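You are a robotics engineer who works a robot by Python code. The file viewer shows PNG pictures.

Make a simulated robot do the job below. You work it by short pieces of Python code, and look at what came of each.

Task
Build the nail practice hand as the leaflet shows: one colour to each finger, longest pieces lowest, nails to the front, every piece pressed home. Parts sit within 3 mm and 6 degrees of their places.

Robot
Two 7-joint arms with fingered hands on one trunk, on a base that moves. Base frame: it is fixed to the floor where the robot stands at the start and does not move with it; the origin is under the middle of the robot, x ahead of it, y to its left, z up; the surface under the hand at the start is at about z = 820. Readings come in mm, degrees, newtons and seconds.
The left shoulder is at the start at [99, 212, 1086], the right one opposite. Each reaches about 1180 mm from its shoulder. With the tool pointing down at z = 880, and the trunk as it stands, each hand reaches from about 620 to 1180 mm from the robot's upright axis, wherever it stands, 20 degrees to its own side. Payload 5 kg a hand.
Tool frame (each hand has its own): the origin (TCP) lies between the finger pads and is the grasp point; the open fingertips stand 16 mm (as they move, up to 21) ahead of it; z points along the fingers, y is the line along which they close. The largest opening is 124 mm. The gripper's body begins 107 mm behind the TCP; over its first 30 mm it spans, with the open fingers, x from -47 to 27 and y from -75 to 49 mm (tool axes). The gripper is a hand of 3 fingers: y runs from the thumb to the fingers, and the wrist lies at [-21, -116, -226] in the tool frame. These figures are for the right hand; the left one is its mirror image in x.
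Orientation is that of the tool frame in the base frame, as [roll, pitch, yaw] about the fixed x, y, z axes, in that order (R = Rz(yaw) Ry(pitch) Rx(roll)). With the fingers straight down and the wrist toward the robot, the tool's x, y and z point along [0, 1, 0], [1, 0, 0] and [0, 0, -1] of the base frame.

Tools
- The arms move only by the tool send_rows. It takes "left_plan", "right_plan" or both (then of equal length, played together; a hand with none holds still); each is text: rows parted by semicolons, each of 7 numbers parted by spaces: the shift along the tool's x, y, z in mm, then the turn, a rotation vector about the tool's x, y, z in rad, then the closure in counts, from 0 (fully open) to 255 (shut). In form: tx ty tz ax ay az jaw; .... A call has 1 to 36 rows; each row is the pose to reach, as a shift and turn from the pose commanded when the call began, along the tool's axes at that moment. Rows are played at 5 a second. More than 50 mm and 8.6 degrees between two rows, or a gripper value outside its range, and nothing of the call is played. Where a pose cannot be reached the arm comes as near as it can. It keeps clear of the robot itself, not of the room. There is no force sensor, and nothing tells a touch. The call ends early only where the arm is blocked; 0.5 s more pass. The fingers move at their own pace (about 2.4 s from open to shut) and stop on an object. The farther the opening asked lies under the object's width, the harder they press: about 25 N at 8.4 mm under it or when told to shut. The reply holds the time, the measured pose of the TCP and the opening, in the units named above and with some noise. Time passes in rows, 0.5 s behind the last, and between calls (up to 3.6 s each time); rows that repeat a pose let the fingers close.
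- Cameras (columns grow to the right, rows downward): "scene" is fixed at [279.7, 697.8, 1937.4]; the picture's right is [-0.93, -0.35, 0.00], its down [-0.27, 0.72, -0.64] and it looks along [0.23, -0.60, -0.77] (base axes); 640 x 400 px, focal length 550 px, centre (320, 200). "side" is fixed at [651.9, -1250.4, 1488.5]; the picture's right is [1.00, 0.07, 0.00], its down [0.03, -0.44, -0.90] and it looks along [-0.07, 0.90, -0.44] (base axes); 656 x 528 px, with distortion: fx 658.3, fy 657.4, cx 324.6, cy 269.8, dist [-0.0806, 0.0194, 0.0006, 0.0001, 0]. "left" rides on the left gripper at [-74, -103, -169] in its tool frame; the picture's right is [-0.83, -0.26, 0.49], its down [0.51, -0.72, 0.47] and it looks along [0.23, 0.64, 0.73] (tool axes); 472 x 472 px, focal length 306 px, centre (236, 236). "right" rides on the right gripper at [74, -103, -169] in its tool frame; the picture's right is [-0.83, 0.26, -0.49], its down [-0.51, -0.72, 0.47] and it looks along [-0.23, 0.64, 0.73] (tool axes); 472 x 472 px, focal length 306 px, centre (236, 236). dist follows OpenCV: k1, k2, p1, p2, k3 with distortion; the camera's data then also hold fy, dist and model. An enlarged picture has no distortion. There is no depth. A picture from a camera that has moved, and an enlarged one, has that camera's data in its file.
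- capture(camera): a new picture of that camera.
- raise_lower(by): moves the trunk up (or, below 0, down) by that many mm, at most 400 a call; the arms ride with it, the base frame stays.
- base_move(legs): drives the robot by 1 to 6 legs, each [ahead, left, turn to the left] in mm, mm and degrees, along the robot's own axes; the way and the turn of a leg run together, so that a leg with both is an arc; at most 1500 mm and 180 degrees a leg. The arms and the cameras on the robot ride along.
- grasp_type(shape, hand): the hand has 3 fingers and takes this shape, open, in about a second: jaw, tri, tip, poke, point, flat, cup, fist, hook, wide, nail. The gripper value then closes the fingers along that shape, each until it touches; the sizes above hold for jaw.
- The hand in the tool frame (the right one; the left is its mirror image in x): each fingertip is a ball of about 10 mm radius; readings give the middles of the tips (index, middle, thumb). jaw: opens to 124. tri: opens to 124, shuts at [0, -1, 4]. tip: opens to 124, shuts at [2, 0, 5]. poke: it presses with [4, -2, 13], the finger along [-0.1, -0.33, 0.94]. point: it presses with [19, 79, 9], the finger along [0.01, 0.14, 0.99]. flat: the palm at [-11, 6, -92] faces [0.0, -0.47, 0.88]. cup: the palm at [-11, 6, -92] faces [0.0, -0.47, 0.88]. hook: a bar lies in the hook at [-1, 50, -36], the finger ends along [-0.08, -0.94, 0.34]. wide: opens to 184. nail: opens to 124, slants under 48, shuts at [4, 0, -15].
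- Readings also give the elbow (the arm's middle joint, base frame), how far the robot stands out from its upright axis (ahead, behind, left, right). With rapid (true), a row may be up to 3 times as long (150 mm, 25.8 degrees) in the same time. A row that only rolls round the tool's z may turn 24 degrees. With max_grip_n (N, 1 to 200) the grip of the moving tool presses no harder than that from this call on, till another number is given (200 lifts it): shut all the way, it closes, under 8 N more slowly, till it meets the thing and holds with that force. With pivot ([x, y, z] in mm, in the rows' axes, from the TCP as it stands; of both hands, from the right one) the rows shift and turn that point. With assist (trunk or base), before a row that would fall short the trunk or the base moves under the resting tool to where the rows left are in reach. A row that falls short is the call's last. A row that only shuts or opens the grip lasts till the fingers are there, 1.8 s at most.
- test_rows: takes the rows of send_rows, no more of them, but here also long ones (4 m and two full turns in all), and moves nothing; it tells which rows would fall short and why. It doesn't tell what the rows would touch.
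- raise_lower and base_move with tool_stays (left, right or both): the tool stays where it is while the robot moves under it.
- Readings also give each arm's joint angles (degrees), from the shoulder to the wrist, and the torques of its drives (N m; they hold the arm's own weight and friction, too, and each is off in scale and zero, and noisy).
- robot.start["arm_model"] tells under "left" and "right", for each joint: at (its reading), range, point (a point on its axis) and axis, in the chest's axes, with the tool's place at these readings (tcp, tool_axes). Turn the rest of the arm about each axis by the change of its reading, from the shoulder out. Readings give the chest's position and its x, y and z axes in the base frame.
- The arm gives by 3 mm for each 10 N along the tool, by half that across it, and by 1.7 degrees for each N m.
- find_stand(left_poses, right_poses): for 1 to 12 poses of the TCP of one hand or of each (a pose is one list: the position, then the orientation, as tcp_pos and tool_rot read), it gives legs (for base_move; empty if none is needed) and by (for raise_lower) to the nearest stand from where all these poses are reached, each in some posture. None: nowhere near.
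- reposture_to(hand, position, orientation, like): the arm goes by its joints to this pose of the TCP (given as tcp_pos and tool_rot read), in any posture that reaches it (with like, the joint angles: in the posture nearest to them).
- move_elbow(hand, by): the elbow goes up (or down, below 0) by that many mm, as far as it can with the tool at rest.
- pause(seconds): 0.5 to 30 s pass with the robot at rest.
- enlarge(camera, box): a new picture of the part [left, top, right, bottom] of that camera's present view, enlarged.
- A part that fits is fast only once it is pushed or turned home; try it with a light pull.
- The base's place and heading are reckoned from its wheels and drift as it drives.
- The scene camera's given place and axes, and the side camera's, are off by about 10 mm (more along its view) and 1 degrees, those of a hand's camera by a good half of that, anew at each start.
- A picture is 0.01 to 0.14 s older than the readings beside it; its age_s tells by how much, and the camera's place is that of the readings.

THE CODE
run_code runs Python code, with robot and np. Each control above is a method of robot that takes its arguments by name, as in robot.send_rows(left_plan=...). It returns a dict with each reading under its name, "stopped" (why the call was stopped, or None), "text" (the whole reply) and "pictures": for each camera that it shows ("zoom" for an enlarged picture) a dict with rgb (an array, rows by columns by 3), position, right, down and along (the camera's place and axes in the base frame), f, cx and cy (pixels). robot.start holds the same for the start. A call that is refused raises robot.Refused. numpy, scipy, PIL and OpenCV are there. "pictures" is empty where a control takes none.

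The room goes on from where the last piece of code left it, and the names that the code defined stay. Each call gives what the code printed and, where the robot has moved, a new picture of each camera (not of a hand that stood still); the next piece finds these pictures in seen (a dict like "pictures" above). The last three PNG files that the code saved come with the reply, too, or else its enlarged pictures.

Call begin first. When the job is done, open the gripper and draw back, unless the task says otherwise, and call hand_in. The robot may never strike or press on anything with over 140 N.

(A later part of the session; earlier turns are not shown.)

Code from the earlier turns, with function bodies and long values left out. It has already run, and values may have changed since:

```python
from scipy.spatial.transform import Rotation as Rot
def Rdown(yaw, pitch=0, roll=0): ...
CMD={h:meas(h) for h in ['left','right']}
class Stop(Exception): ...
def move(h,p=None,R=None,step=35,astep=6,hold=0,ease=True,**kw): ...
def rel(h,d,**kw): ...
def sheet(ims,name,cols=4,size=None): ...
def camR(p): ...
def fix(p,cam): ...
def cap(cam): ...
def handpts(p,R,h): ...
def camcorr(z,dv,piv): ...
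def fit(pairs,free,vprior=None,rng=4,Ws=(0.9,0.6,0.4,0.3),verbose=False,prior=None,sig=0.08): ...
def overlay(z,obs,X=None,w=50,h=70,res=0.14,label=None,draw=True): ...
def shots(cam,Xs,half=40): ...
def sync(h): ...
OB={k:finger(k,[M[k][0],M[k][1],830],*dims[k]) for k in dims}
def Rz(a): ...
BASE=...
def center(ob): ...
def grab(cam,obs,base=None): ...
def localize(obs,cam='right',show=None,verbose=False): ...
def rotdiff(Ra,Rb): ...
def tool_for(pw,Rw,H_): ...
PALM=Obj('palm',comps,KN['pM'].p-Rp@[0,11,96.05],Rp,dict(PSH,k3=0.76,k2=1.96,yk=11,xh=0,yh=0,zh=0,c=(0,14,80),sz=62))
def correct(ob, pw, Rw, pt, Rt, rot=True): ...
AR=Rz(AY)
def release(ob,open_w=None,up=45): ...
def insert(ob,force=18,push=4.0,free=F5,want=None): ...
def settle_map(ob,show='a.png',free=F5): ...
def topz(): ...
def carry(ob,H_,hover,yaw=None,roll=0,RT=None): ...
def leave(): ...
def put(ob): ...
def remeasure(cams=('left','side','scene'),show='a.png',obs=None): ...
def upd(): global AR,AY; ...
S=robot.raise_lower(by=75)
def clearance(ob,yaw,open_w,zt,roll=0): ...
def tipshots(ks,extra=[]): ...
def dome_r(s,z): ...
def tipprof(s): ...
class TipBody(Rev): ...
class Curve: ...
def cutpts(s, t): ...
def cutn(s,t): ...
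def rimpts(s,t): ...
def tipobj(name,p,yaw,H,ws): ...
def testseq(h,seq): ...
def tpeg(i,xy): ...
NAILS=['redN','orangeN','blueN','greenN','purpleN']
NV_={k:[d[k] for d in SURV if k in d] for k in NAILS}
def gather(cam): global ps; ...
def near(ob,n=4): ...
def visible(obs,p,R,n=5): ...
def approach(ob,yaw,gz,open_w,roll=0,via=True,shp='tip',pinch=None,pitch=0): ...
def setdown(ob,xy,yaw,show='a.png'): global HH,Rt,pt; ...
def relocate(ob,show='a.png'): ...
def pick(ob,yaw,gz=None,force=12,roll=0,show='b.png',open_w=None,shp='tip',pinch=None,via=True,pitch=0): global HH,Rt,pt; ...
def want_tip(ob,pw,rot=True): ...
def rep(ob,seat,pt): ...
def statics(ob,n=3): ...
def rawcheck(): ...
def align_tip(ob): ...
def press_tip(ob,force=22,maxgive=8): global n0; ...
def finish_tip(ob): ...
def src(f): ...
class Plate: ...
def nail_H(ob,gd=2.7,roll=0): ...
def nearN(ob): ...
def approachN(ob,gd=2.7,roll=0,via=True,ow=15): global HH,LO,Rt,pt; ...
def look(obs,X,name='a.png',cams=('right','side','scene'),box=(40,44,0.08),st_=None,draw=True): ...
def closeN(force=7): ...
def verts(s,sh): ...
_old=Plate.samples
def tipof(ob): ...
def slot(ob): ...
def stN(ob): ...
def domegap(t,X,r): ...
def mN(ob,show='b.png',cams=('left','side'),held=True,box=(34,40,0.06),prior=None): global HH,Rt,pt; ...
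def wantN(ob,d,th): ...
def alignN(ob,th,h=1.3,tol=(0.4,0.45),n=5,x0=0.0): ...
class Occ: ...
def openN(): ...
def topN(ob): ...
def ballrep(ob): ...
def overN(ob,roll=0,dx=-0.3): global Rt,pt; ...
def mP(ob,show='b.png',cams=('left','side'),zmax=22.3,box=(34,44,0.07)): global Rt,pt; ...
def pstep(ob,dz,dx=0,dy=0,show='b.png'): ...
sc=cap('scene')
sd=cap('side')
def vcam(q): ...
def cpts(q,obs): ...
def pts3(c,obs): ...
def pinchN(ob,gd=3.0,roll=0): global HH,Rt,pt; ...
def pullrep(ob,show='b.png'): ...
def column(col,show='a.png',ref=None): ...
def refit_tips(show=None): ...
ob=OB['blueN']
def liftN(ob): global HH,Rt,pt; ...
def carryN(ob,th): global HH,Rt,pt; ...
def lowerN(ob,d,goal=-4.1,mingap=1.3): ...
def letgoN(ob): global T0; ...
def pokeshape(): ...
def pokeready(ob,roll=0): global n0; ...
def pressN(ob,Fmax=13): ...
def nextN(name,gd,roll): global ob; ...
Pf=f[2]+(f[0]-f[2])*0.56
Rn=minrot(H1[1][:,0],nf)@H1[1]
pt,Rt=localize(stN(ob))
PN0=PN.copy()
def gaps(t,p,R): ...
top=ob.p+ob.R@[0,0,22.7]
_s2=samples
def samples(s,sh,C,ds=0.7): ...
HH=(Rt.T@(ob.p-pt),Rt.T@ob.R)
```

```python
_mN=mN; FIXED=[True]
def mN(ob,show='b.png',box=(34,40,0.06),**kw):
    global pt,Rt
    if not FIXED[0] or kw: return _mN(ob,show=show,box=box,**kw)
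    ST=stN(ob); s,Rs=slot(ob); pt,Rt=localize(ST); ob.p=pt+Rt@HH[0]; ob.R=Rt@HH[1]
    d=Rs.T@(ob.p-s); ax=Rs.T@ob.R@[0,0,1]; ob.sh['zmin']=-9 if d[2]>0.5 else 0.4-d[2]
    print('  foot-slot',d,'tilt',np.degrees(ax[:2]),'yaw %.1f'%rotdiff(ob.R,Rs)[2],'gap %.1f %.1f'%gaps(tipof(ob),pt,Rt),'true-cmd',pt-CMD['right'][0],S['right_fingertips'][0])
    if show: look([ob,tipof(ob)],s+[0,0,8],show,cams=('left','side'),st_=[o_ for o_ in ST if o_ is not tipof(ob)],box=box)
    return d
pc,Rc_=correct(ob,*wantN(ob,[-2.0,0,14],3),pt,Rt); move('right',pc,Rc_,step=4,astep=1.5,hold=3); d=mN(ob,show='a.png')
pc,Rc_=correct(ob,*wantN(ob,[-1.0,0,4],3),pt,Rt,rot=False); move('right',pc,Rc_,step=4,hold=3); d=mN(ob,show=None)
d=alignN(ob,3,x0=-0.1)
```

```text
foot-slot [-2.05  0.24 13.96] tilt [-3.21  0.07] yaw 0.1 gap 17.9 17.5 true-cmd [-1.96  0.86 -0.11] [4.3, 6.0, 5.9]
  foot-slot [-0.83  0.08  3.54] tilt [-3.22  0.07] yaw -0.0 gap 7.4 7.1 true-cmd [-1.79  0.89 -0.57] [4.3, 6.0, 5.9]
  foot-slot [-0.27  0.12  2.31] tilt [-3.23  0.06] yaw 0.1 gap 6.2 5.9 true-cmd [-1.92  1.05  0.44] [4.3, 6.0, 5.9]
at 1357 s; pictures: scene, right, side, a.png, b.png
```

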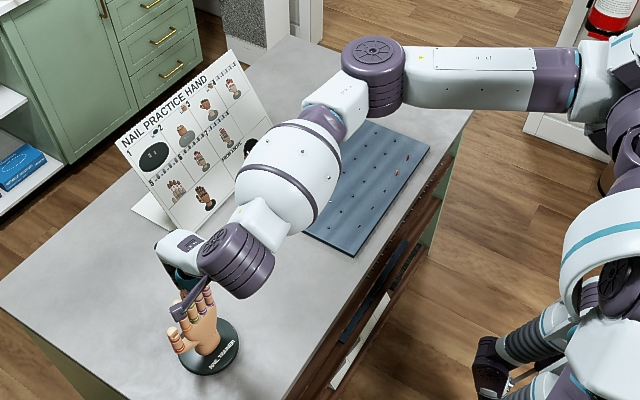

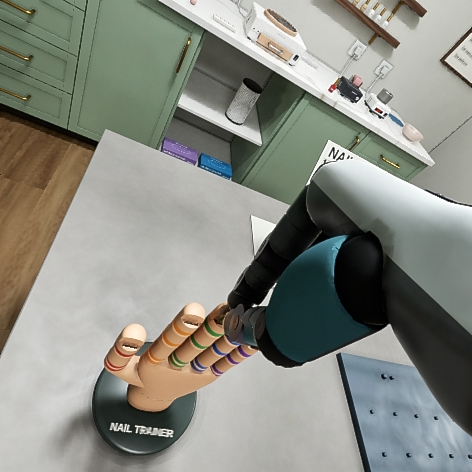

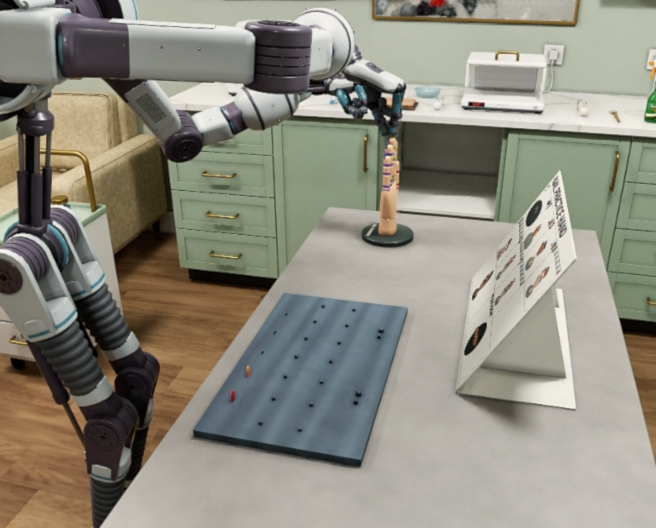

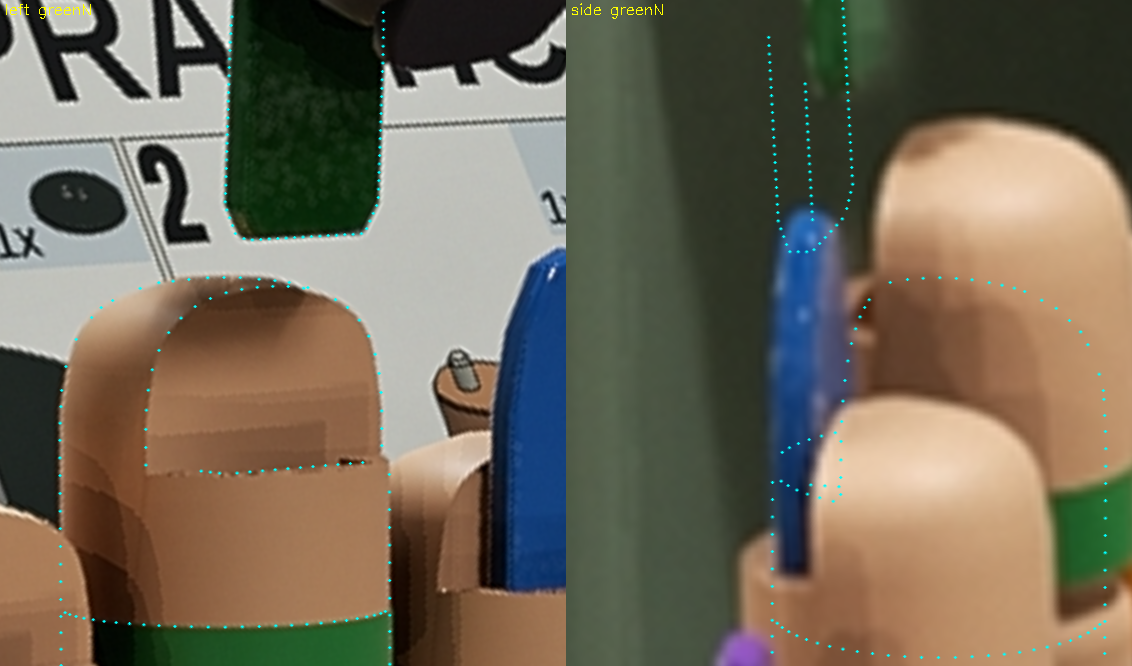

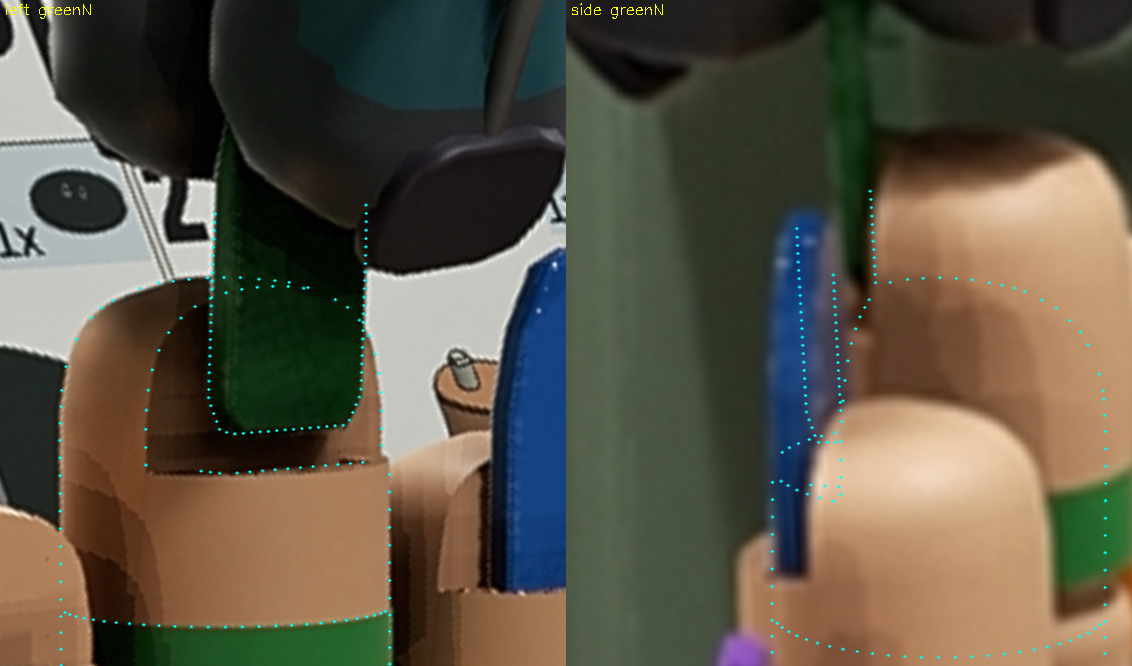

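```python
def mN(ob,show='b.png',box=(34,40,0.06),**kw):
    global pt,Rt
    if not FIXED[0] or kw: return _mN(ob,show=show,box=box,**kw)
    ST=stN(ob); s,Rs=slot(ob); pt,Rt=localize(ST); ob.p=pt+Rt@HH[0]; ob.R=Rt@HH[1]
    d=Rs.T@(ob.p-s); ax=Rs.T@ob.R@[0,0,1]; ob.sh['zmin']=-9 if d[2]>0.5 else 0.4-d[2]
    print('  foot-slot',d,'tilt',np.degrees(ax[:2]),'yaw %.1f'%rotdiff(ob.R,Rs)[2],'gap %.1f %.1f'%gaps(tipof(ob),pt,Rt),'true-cmd',pt-CMD['right'][0],S['right_fingertips'][0])
    if show:
        ims=[]
        for cam in('left','side'):
            ps=grab(cam,[tipof(ob),PALM,BASE]); fit(ps,{},{ps[0][0]['view']:(1.2,0.1) if cam=='left' else (0.5,0.005)},rng=2); ims.append(overlay(ps[0][0],[ob,tipof(ob)],s+[0,0,8],*box))
        sheet(ims,show)
    return d
d=mN(ob)
d=lowerN(ob,d,mingap=0.3)
```

```text
foot-slot [-0.26  0.11  2.3 ] tilt [-3.23  0.06] yaw 0.1 gap 6.2 5.9 true-cmd [-1.91  1.04  0.43] [4.3, 6.0, 5.9]
  foot-slot [-0.18  0.09 -1.66] tilt [-3.2   0.06] yaw 0.1 gap 2.3 2.0 true-cmd [-2.04  1.06  0.26] [4.3, 6.0, 5.9]
  foot-slot [-0.18  0.15 -3.84] tilt [-3.2   0.06] yaw 0.1 gap 0.1 -0.1 true-cmd [-2.03  1.11 -0.24] [4.3, 6.0, 5.9]
at 1360 s; pictures: scene, right, side, b.png, a.png, c.png
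```

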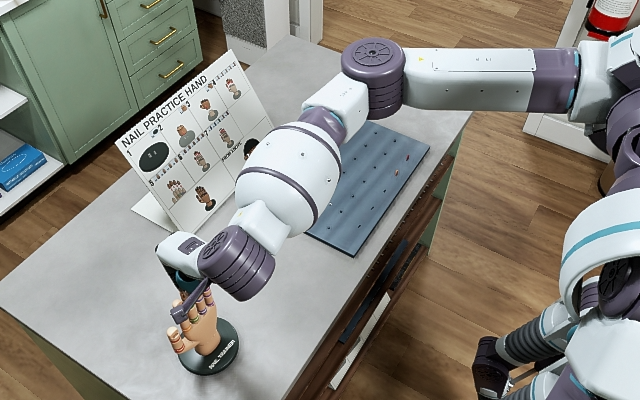

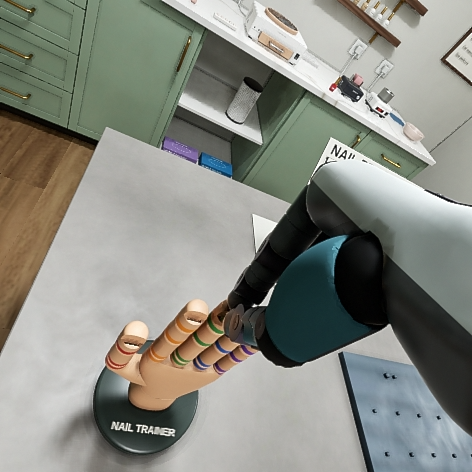

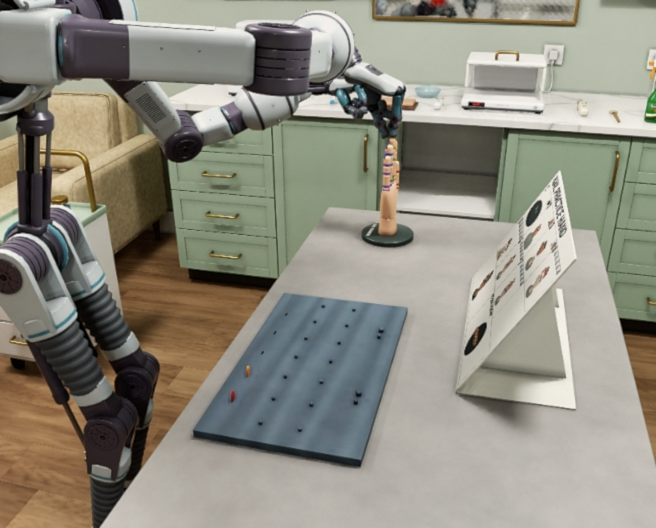

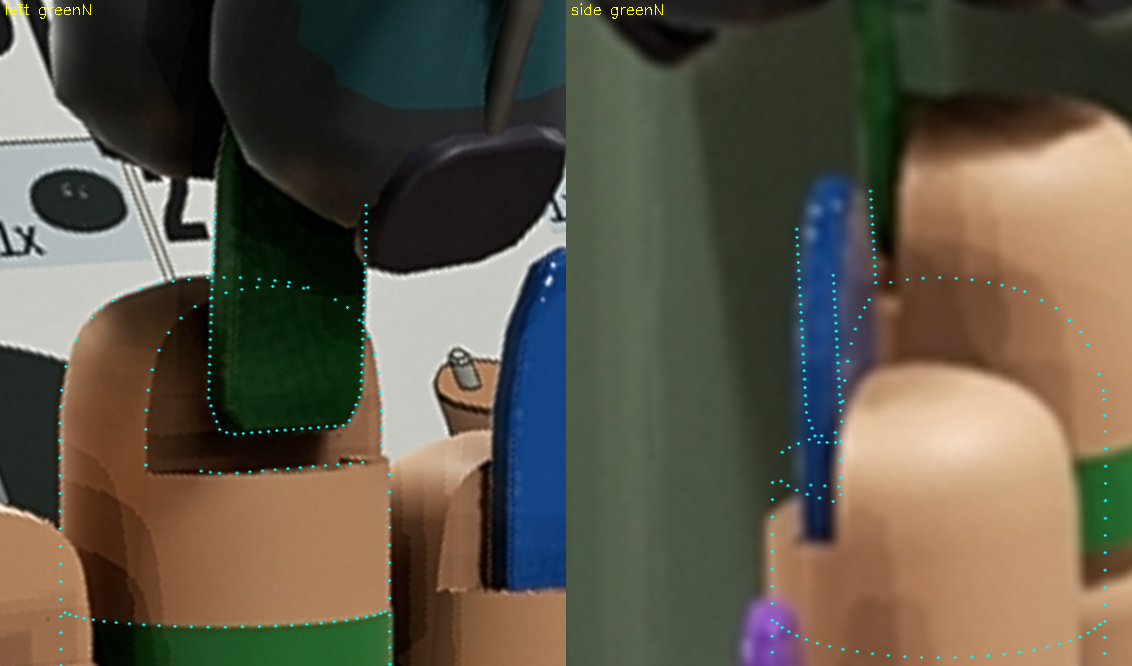

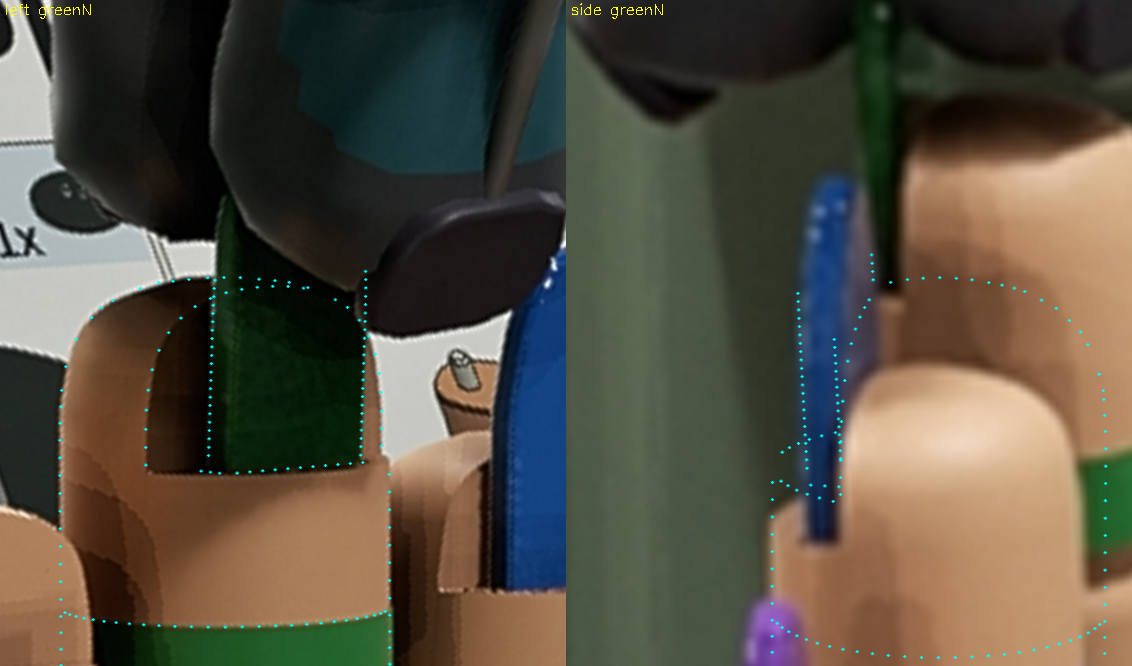

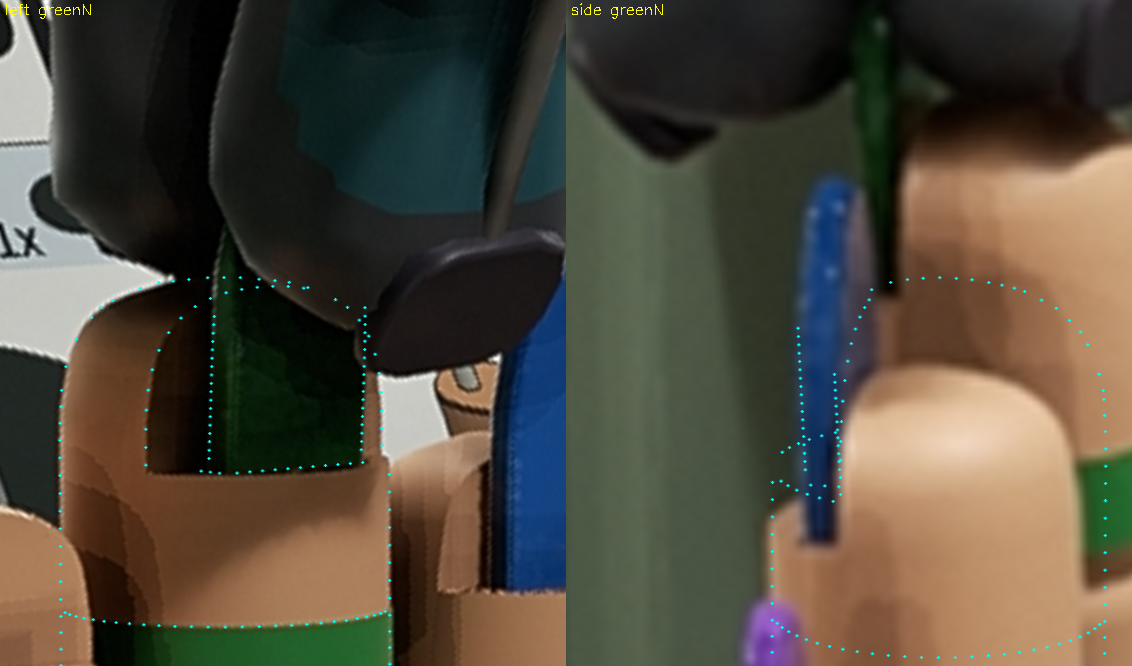

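```python
b=cap('side'); print(b['position'],b['along'],b['f'],b['cx'],b['cy']); print(NV_['redN'][3]['position'],NV_['redN'][3]['along'])
t=tipof(ob); ps=grab('side',[t,PALM,BASE]); print([(z['position'],z['along'],z['f'],z['cx'],z['cy']) for z,_ in ps])
a=overlay(ps[0][0],[ob,t],slot(ob)[0]+[0,0,8],34,40,0.06)
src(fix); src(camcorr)
z=shots('side',[center(t)],45)[0]
sheet([a,overlay(z,[ob,t],slot(ob)[0]+[0,0,8],34,40,0.06),overlay(b,[ob,t],slot(ob)[0]+[0,0,8],34,40,0.06)],'a.png')
```

```text
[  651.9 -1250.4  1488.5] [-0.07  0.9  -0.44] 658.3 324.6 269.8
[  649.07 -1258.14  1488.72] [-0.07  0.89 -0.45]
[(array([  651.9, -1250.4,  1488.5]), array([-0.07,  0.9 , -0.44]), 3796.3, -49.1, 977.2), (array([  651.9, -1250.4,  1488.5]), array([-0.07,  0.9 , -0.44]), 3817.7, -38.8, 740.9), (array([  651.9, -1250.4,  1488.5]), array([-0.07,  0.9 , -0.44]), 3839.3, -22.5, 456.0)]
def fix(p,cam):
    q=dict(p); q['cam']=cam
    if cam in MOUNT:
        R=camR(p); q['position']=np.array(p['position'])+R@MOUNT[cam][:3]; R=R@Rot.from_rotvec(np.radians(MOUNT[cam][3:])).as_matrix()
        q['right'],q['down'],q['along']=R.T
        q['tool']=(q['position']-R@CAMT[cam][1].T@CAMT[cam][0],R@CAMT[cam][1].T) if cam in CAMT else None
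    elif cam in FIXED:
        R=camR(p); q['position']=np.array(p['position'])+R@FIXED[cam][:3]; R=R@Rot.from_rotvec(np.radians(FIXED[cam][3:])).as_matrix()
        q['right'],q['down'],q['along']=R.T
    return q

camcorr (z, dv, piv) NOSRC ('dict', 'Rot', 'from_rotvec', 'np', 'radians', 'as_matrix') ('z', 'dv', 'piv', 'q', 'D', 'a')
at 1360 s; pictures: a.png
```

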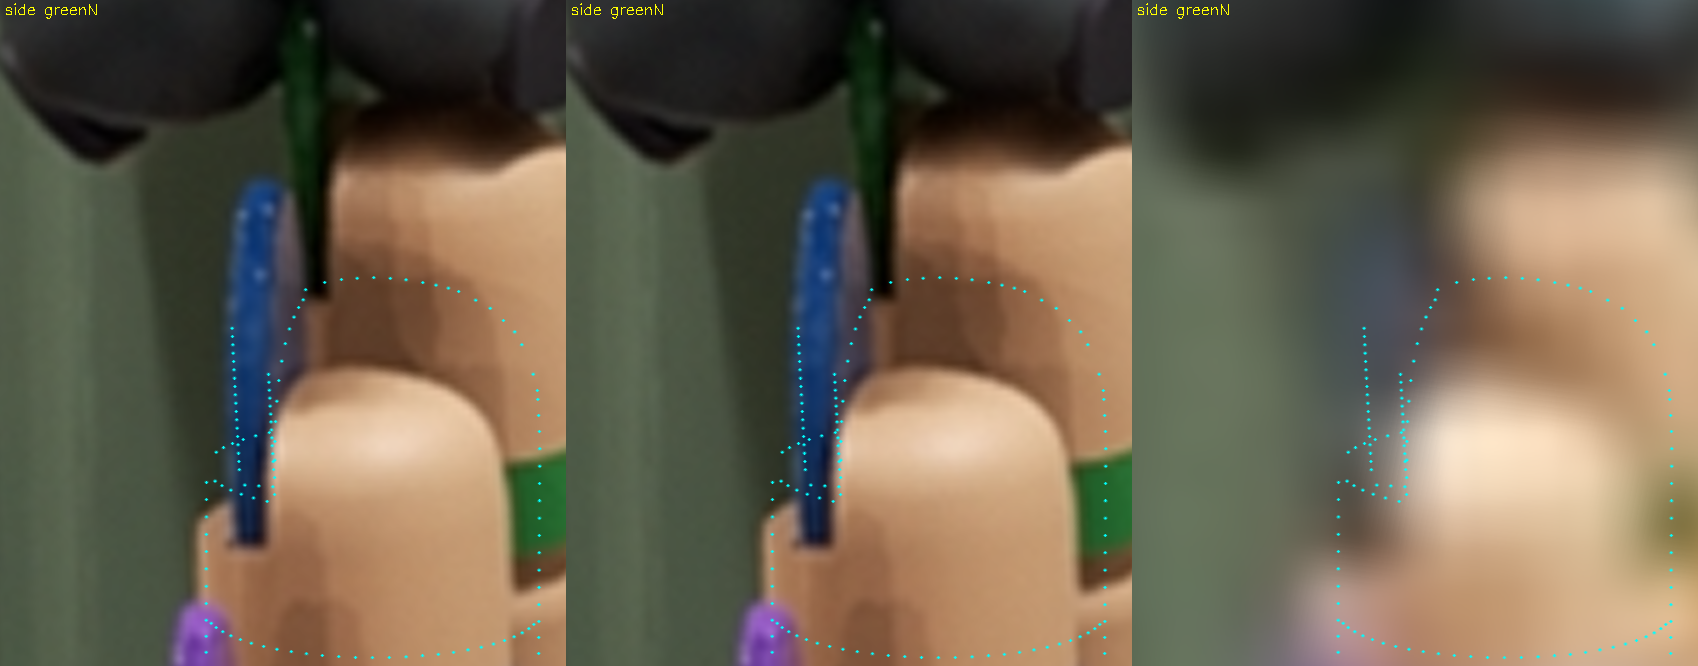

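```python
FIXED={}
for cam,cal in(('scene',sc),('side',sd)):
    raw=robot.capture(camera=cam)['pictures'][cam]; R=camR(raw)
    FIXED[cam]=np.r_[R.T@(cal['position']-np.array(raw['position'])),np.degrees(Rot.from_matrix(R.T@camR(cal)).as_rotvec())]
print(FIXED, cap('side')['position']-sd['position'], (cap('side')['along']-sd['along'])*1e3)
def mN(ob,show='b.png',box=(34,40,0.06),**kw):
    global pt,Rt
    if kw: return _mN(ob,show=show,box=box,**kw)
    ST=stN(ob); s,Rs=slot(ob); pt,Rt=localize(ST); ob.p=pt+Rt@HH[0]; ob.R=Rt@HH[1]
    d=Rs.T@(ob.p-s); ax=Rs.T@ob.R@[0,0,1]; ob.sh['zmin']=-9 if d[2]>0.5 else 0.4-d[2]
    print('  foot-slot',d,'tilt',np.degrees(ax[:2]),'yaw %.1f'%rotdiff(ob.R,Rs)[2],'gap %.1f %.1f'%gaps(tipof(ob),pt,Rt),'true-cmd',pt-CMD['right'][0],S['right_fingertips'][0])
    if show:
        ims=[]
        for cam in('left','side'):
            ps=grab(cam,[tipof(ob),PALM,BASE]); fit(ps,{},{ps[0][0]['view']:(1.2,0.1) if cam=='left' else (0.5,0.005)},rng=2); ims.append(overlay(ps[0][0],[ob,tipof(ob)],s+[0,0,8],*box))
        sheet(ims,show)
    return d
d=mN(ob)
```

```text
{'scene': array([ -5.74, -20.93,   7.49,   0.12,   0.45,  -0.64]), 'side': array([-4.19,  3.64, -7.04, -0.28, -0.1 ,  0.42])} [0. 0. 0.] [ 0.  0. -0.]
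  foot-slot [-0.17  0.14 -3.86] tilt [-3.2   0.06] yaw 0.1 gap 0.1 -0.1 true-cmd [-2.02  1.1  -0.26] [4.3, 6.0, 5.9]
at 1360 s; pictures: b.png
```

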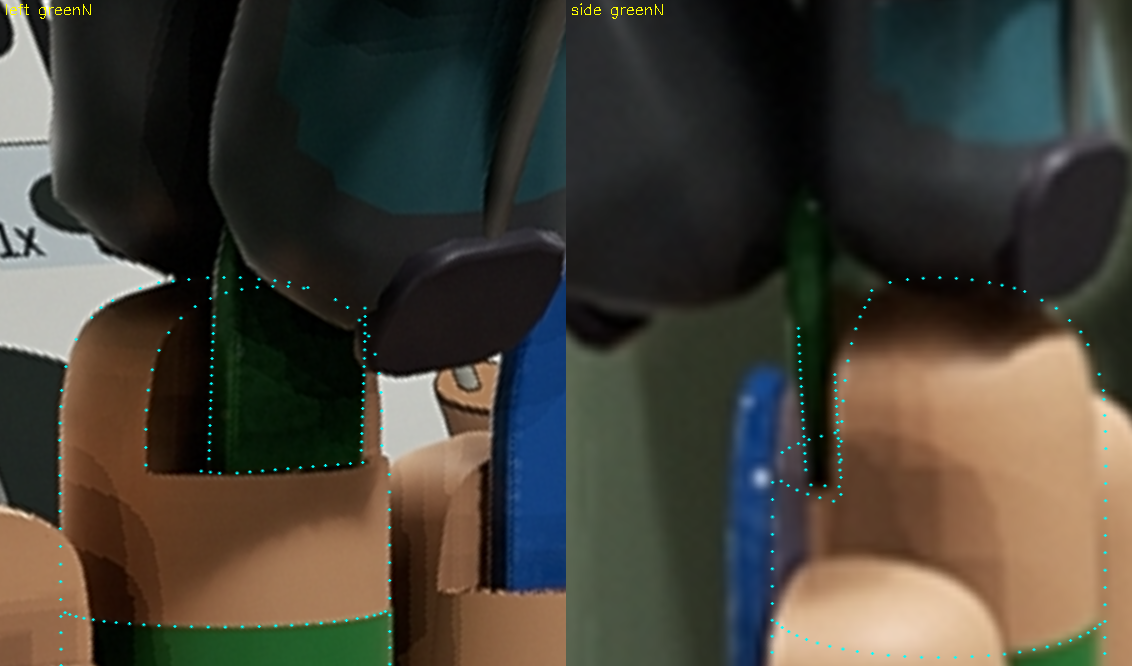

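```python
d=letgoN(ob)
```

```text
foot-slot [-0.21  0.03 -4.07] tilt in tip [-1.1  1.1] yaw -0.7 | tip tilt [ 0.53 -0.19] tip moved [-0.38  0.3  -0.09] ball depth 17.3 [('le', 76, 78), ('si', 24, 37)]
  foot-slot [-0.32  0.12 -4.04] tilt in tip [-0.71  0.67] yaw -1.0 | tip tilt [ 0.55 -0.1 ] tip moved [-0.38  0.28 -0.1 ] ball depth 17.3 [('le', 74, 75), ('si', 24, 34)]
at 1365 s; pictures: scene, right, side, a.png
```

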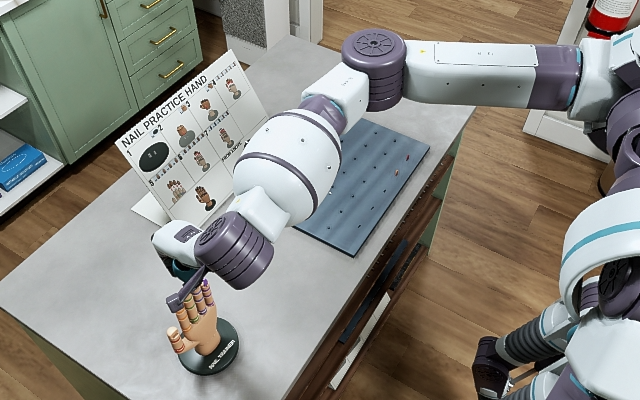

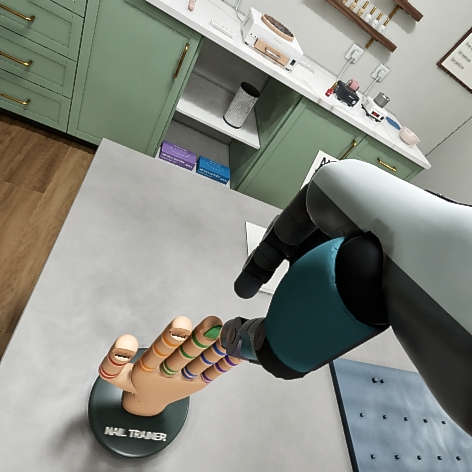

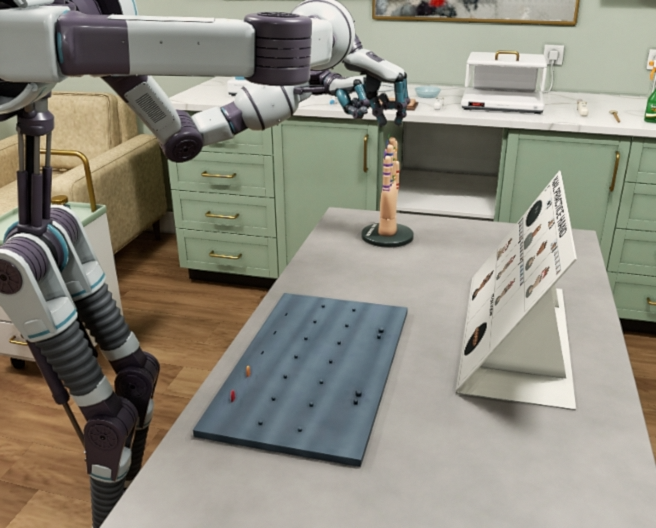

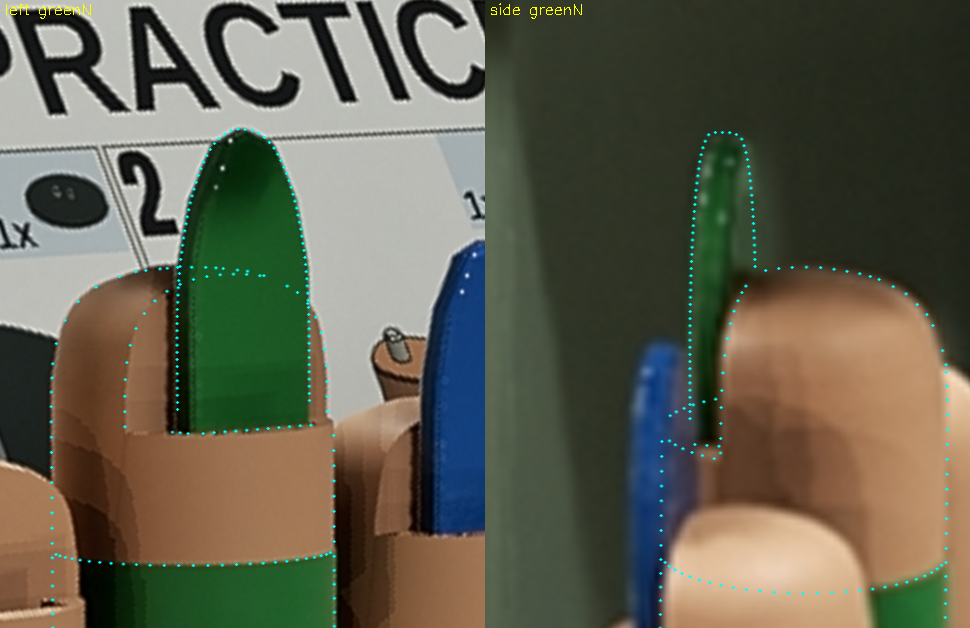

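```python
def pressN(ob,Fmax=12.5):
    b=ballrep(ob); d,b,F=pstep(ob,b[2]+0.9,0.1,show=None)
    for i in range(7):
        if F>=Fmax and d[2]<-3.7: break
        if F>20: raise Stop('does not go home')
        d,b,F=pstep(ob,1.35,0.3,-0.4*np.clip(b[1],-1,1.5)-0.15,show='a.png')
    rel('right',AR@[-1.0,0.6,5],step=1.8,ease=False,hold=1); rel('right',[0,0,30],step=8,hold=3); sync('right')
    d=mP(ob,zmax=None,cams=('left','side','right'),show=None); return mP(ob,zmax=None,cams=('left','side','right'),show='c.png')
d=pokeready(ob,2); d=pressN(ob)
```

```text
[[  5.    0.3   3.5]
 [-11.9  -4.3 -57. ]
 [  7.6  -5.  -49.4]]
    ball over top [-1.17  0.6   4.57] true-cmd [-1.69  0.85 -0.16] tip [5.0, 0.3, 3.5]
    ball over top [-0.51 -0.28  1.21] true-cmd [-1.38  0.48 -0.45] tip [5.0, 0.3, 3.5]
  foot-slot [-0.22  0.07 -4.06] tilt in tip [-0.84  0.66] yaw -1.0 | tip tilt [ 0.6  -0.19] tip moved [-0.5   0.39 -0.09] ball depth -2.8 [('le', 69, 76), ('si', 25, 43)]
    ball over top [-0.51 -0.28  1.26] true-cmd [-1.42  0.47 -0.41] tip [5.0, 0.3, 3.5]
  foot-slot [-0.31  0.08 -3.46] tilt in tip [-0.67  0.37] yaw -0.9 | tip tilt [ 0.65 -0.35] tip moved [-0.54  0.26 -0.1 ] ball depth -4.3 [('le', 52, 61), ('si', 23, 33)]
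    ball over top [-0.79  0.11 -0.83] true-cmd [-1.82  0.59  0.26] tip [5.0, 0.3, 3.5]
      2 N
  foot-slot [-0.42  0.2  -3.4 ] tilt in tip [-1.18  0.43] yaw -0.6 | tip tilt [ 0.21 -0.41] tip moved [-0.56  0.25 -0.14] ball depth -4.6 [('le', 55, 64), ('si', 16, 28)]
    ball over top [-0.11  0.12 -1.23] true-cmd [-2.07  0.94  1.18] tip [3.5, 1.1, 4.0]
      5 N
  foot-slot [-0.34  0.09 -3.25] tilt in tip [-1.2   0.59] yaw -0.3 | tip tilt [ 0.11 -0.63] tip moved [-0.55  0.25 -0.14] ball depth -5.2 [('le', 56, 67), ('si', 20, 26)]
    ball over top [ 0.92 -0.15 -1.9 ] true-cmd [-1.44  0.46  1.98] tip [4.2, 0.6, 4.2]
      8 N
  foot-slot [-0.54  0.19 -3.28] tilt in tip [-1.17  0.83] yaw -0.5 | tip tilt [-0.3  -1.04] tip moved [-0.56  0.34 -0.16] ball depth -5.3 [('le', 53, 62), ('si', 15, 25)]
    ball over top [ 0.8  -0.   -2.02] true-cmd [-2.29  0.89  3.11] tip [4.2, 0.6, 4.2]
      12 N
  foot-slot [-0.43  0.16 -3.19] tilt in tip [-0.96  0.75] yaw -0.2 | tip tilt [-0.18 -1.05] tip moved [-0.5   0.32 -0.18] ball depth -5.2 [('le', 61, 69), ('si', 19, 26)]
    ball over top [ 0.97  0.02 -2.01] true-cmd [-2.06  0.9   4.56] tip [4.9, 0.7, 4.2]
      17 N
  foot-slot [-0.46  0.17 -3.34] tilt in tip [-0.61 -0.05] yaw -0.2 | tip tilt [-0.49 -1.29] tip moved [-0.36  0.2  -0.19] ball depth -5.7 [('le', 59, 67), ('si', 17, 24)]
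    ball over top [ 0.77  0.61 -2.41] true-cmd [-2.49  1.12  5.34] tip [4.1, -0.1, 4.6]
      19 N
  foot-slot [-0.28  0.02 -3.31] tilt in tip [-0.17 -0.53] yaw -0.4 | tip tilt [-0.65 -1.35] tip moved [-0.43  0.22 -0.19] ball depth -5.8 [('le', 57, 61), ('si', 17, 24)]
    ball over top [ 1.09  0.96 -2.46] true-cmd [-2.23  1.4   6.65] tip [4.1, -0.1, 4.6]
      24 N
Traceback (most recent call last):
  File "code156", line 9, in <module>
    d=pokeready(ob,2); d=pressN(ob)
                         ~~~~~~^^^^
  File "code156", line 5, in pressN
    if F>20: raise Stop('does not go home')
             ^^^^^^^^^^^^^^^^^^^^^^^^^^^^^^
Stop: does not go home
at 1388 s; pictures: scene, right, side, b.png, a.png
```

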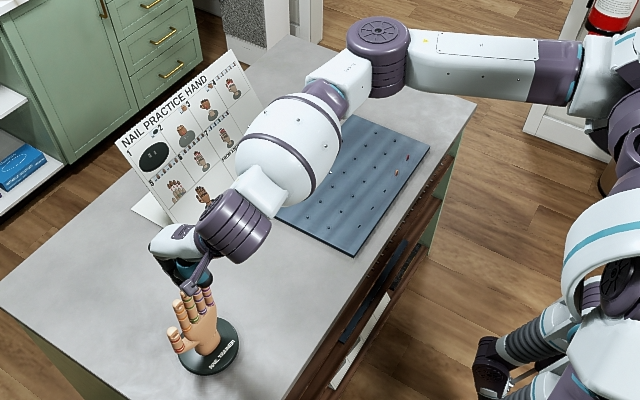

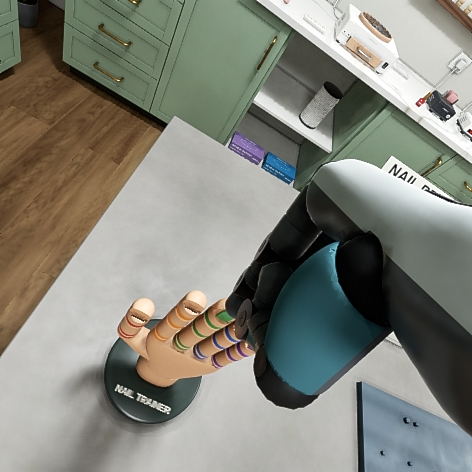

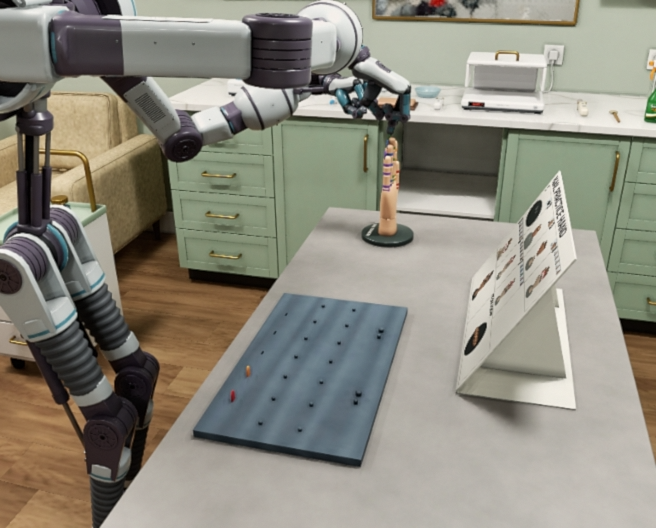

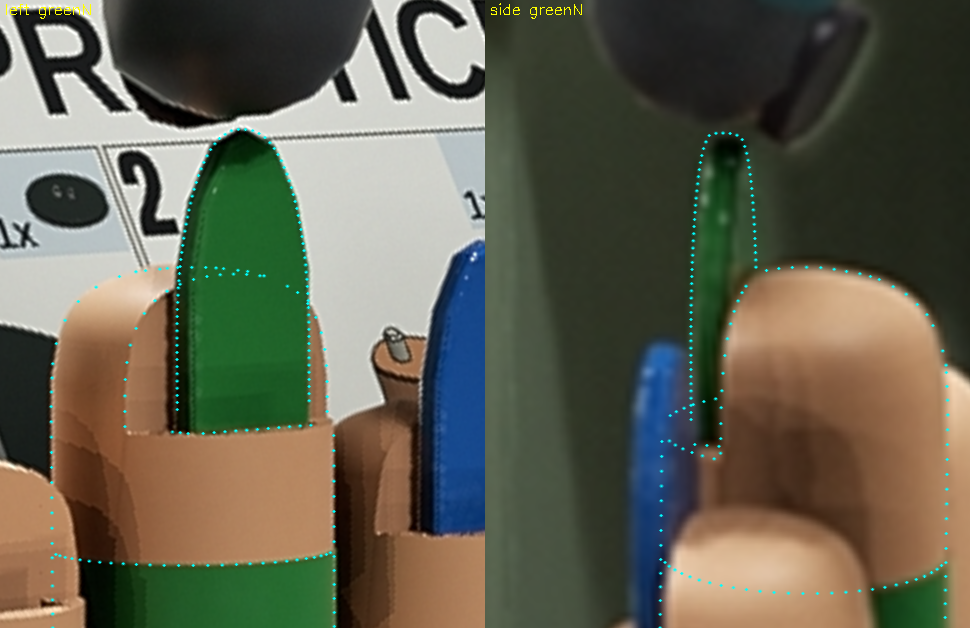

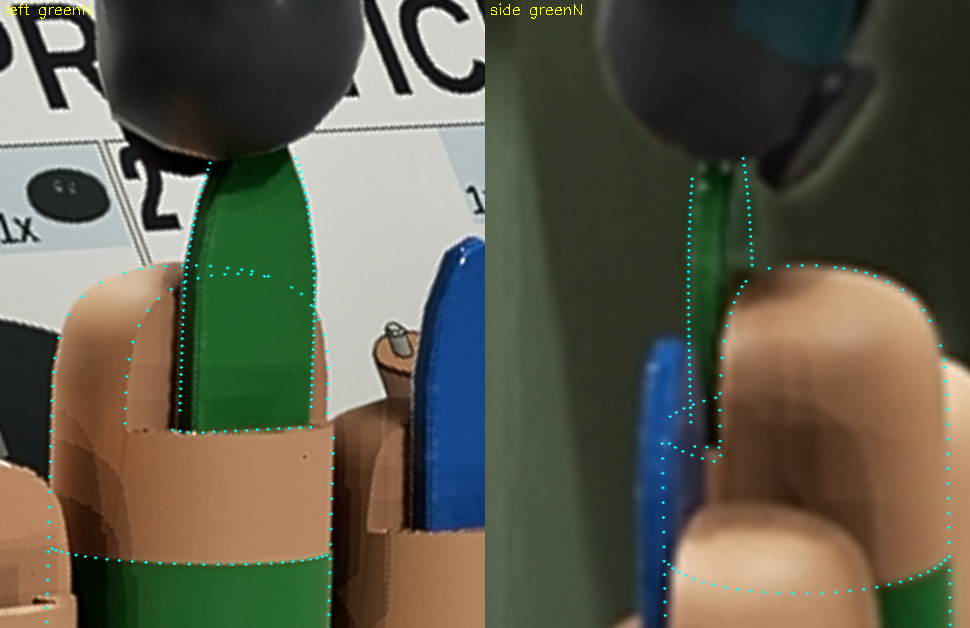

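```python
def unloadN(ob,up=5):
    rel('right',AR@[-1.0,0.6,up],step=1.8,ease=False,hold=1); rel('right',[0,0,30],step=8,hold=3); sync('right')
    d=mP(ob,zmax=None,cams=('left','side','right'),show=None); return mP(ob,zmax=None,cams=('left','side','right'),show='c.png')
d=unloadN(ob,8)
def pressN(ob,Fmax=12.5):
    b=ballrep(ob); d,b,F=pstep(ob,b[2]+0.9,0.1,show=None)
    for i in range(7):
        if F>=Fmax: break
        d,b,F=pstep(ob,1.35,0.25,-0.4*np.clip(b[1],-1,1.5)-0.15,show='a.png')
    return unloadN(ob)
```

```text
foot-slot [-0.48  0.58 -3.93] tilt in tip [ 0.32 -0.85] yaw -3.0 | tip tilt [ 0.1  -0.34] tip moved [-0.08  0.02 -0.09] ball depth 25.9 [('le', 68, 78), ('si', 37, 46), ('ri', 23, 33)]
  foot-slot [-0.5   0.7  -3.97] tilt in tip [ 0.36 -1.31] yaw -4.2 | tip tilt [ 0.1  -0.31] tip moved [-0.07  0.01 -0.09] ball depth 25.9 [('le', 68, 76), ('si', 38, 45), ('ri', 21, 32)]
at 1392 s; pictures: scene, right, side, c.png
```

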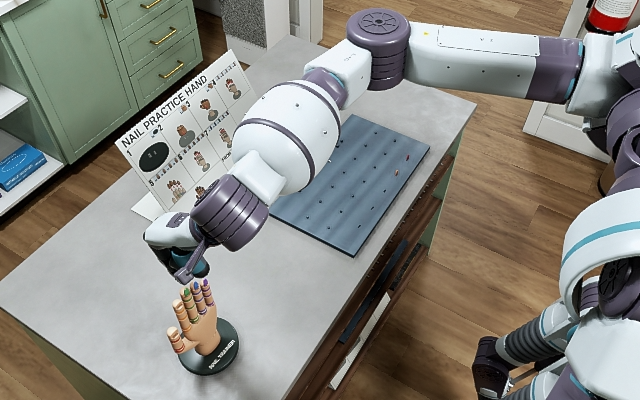

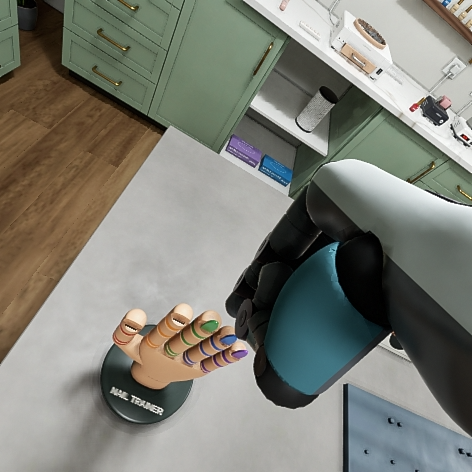

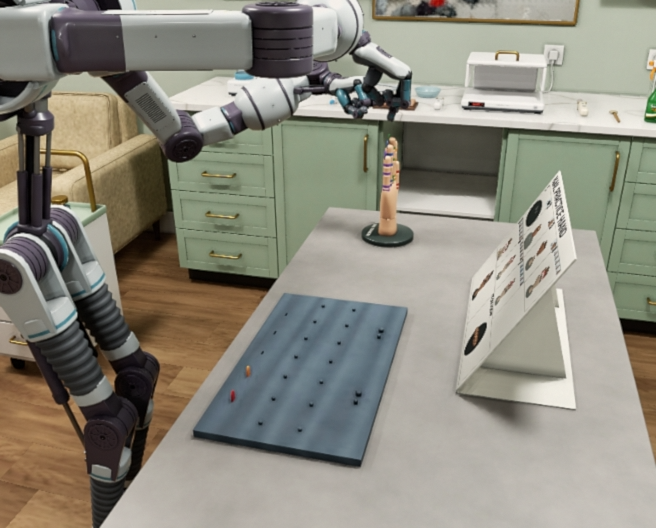

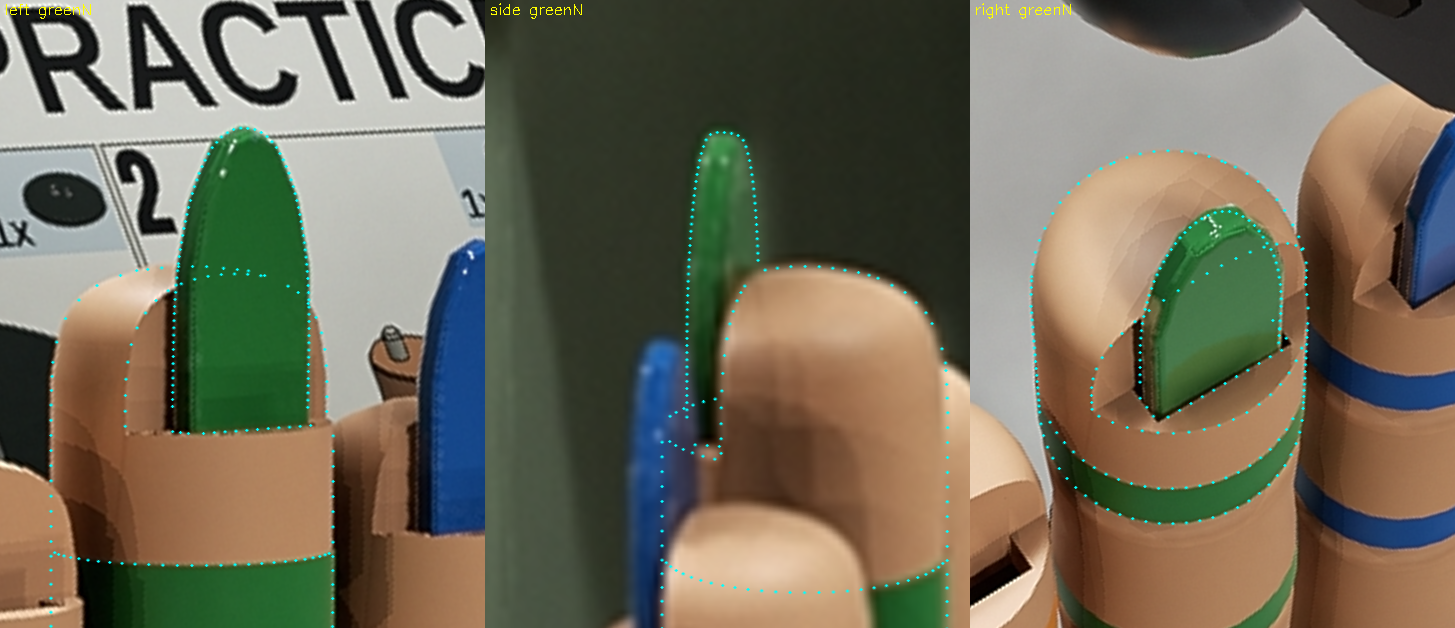

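```python
PN=PN0.copy(); IDX=np.array([2.7,8.6,5.2])
nextN('orangeN',2.6,8)
pT_,RT_=tool_for(*wantN(ob,[0,0,0],3),HH); a=handpts(pT_,RT_,'right'); b_=handpts(*CMD['left'],'left'); print(a,b_,np.linalg.norm(a[:,None]-b_[None],axis=2).min())
print(testseq('right',[([640,-80,1060],Rdown(0)),(pT_+[0,0,50],RT_),(pT_,RT_)])[:300])
```

```text
AY -12.90946963792594
['orangeN', 'peg8', 'peg11', 'peg9', 'peg6', 'peg7']
 servo err [-0.17  0.35 -1.29] [ 0.07 -0.24 -0.1 ]
 servo err [ 0.06 -0.88 -0.61] [-0.07  0.19 -0.12]
 servo err [ 0.3   0.09 -0.26] [-0.13  0.07 -0.12]
[[1.9, 17.0, 4.9], [-13.0, -3.8, -56.6], [-1.4, -17.3, 3.8]]
[[ 693.96  305.53 1065.05]
 [ 628.26  333.96 1065.16]
 [ 755.26  282.63 1094.09]
 [ 545.11  373.44 1277.67]
 [ 602.74  444.77 1214.15]
 [ 677.1   326.77 1176.8 ]] [[ 649.78  519.12 1045.19]
 [ 603.92  559.85 1008.27]
 [ 681.13  492.92 1103.97]
 [ 483.43  706.62 1140.84]
 [ 453.65  603.19 1111.56]
 [ 594.13  574.79 1129.02]] 143.54390562128333
every row is in reach
right fingertips at the last pose, as now bent (base frame): [[709.0, 303.0, 1078.0], [675.0, 309.0, 1136.0], [676.0, 313.0, 1072.0]]
at 1410 s; pictures: scene, right, side, c.png
```

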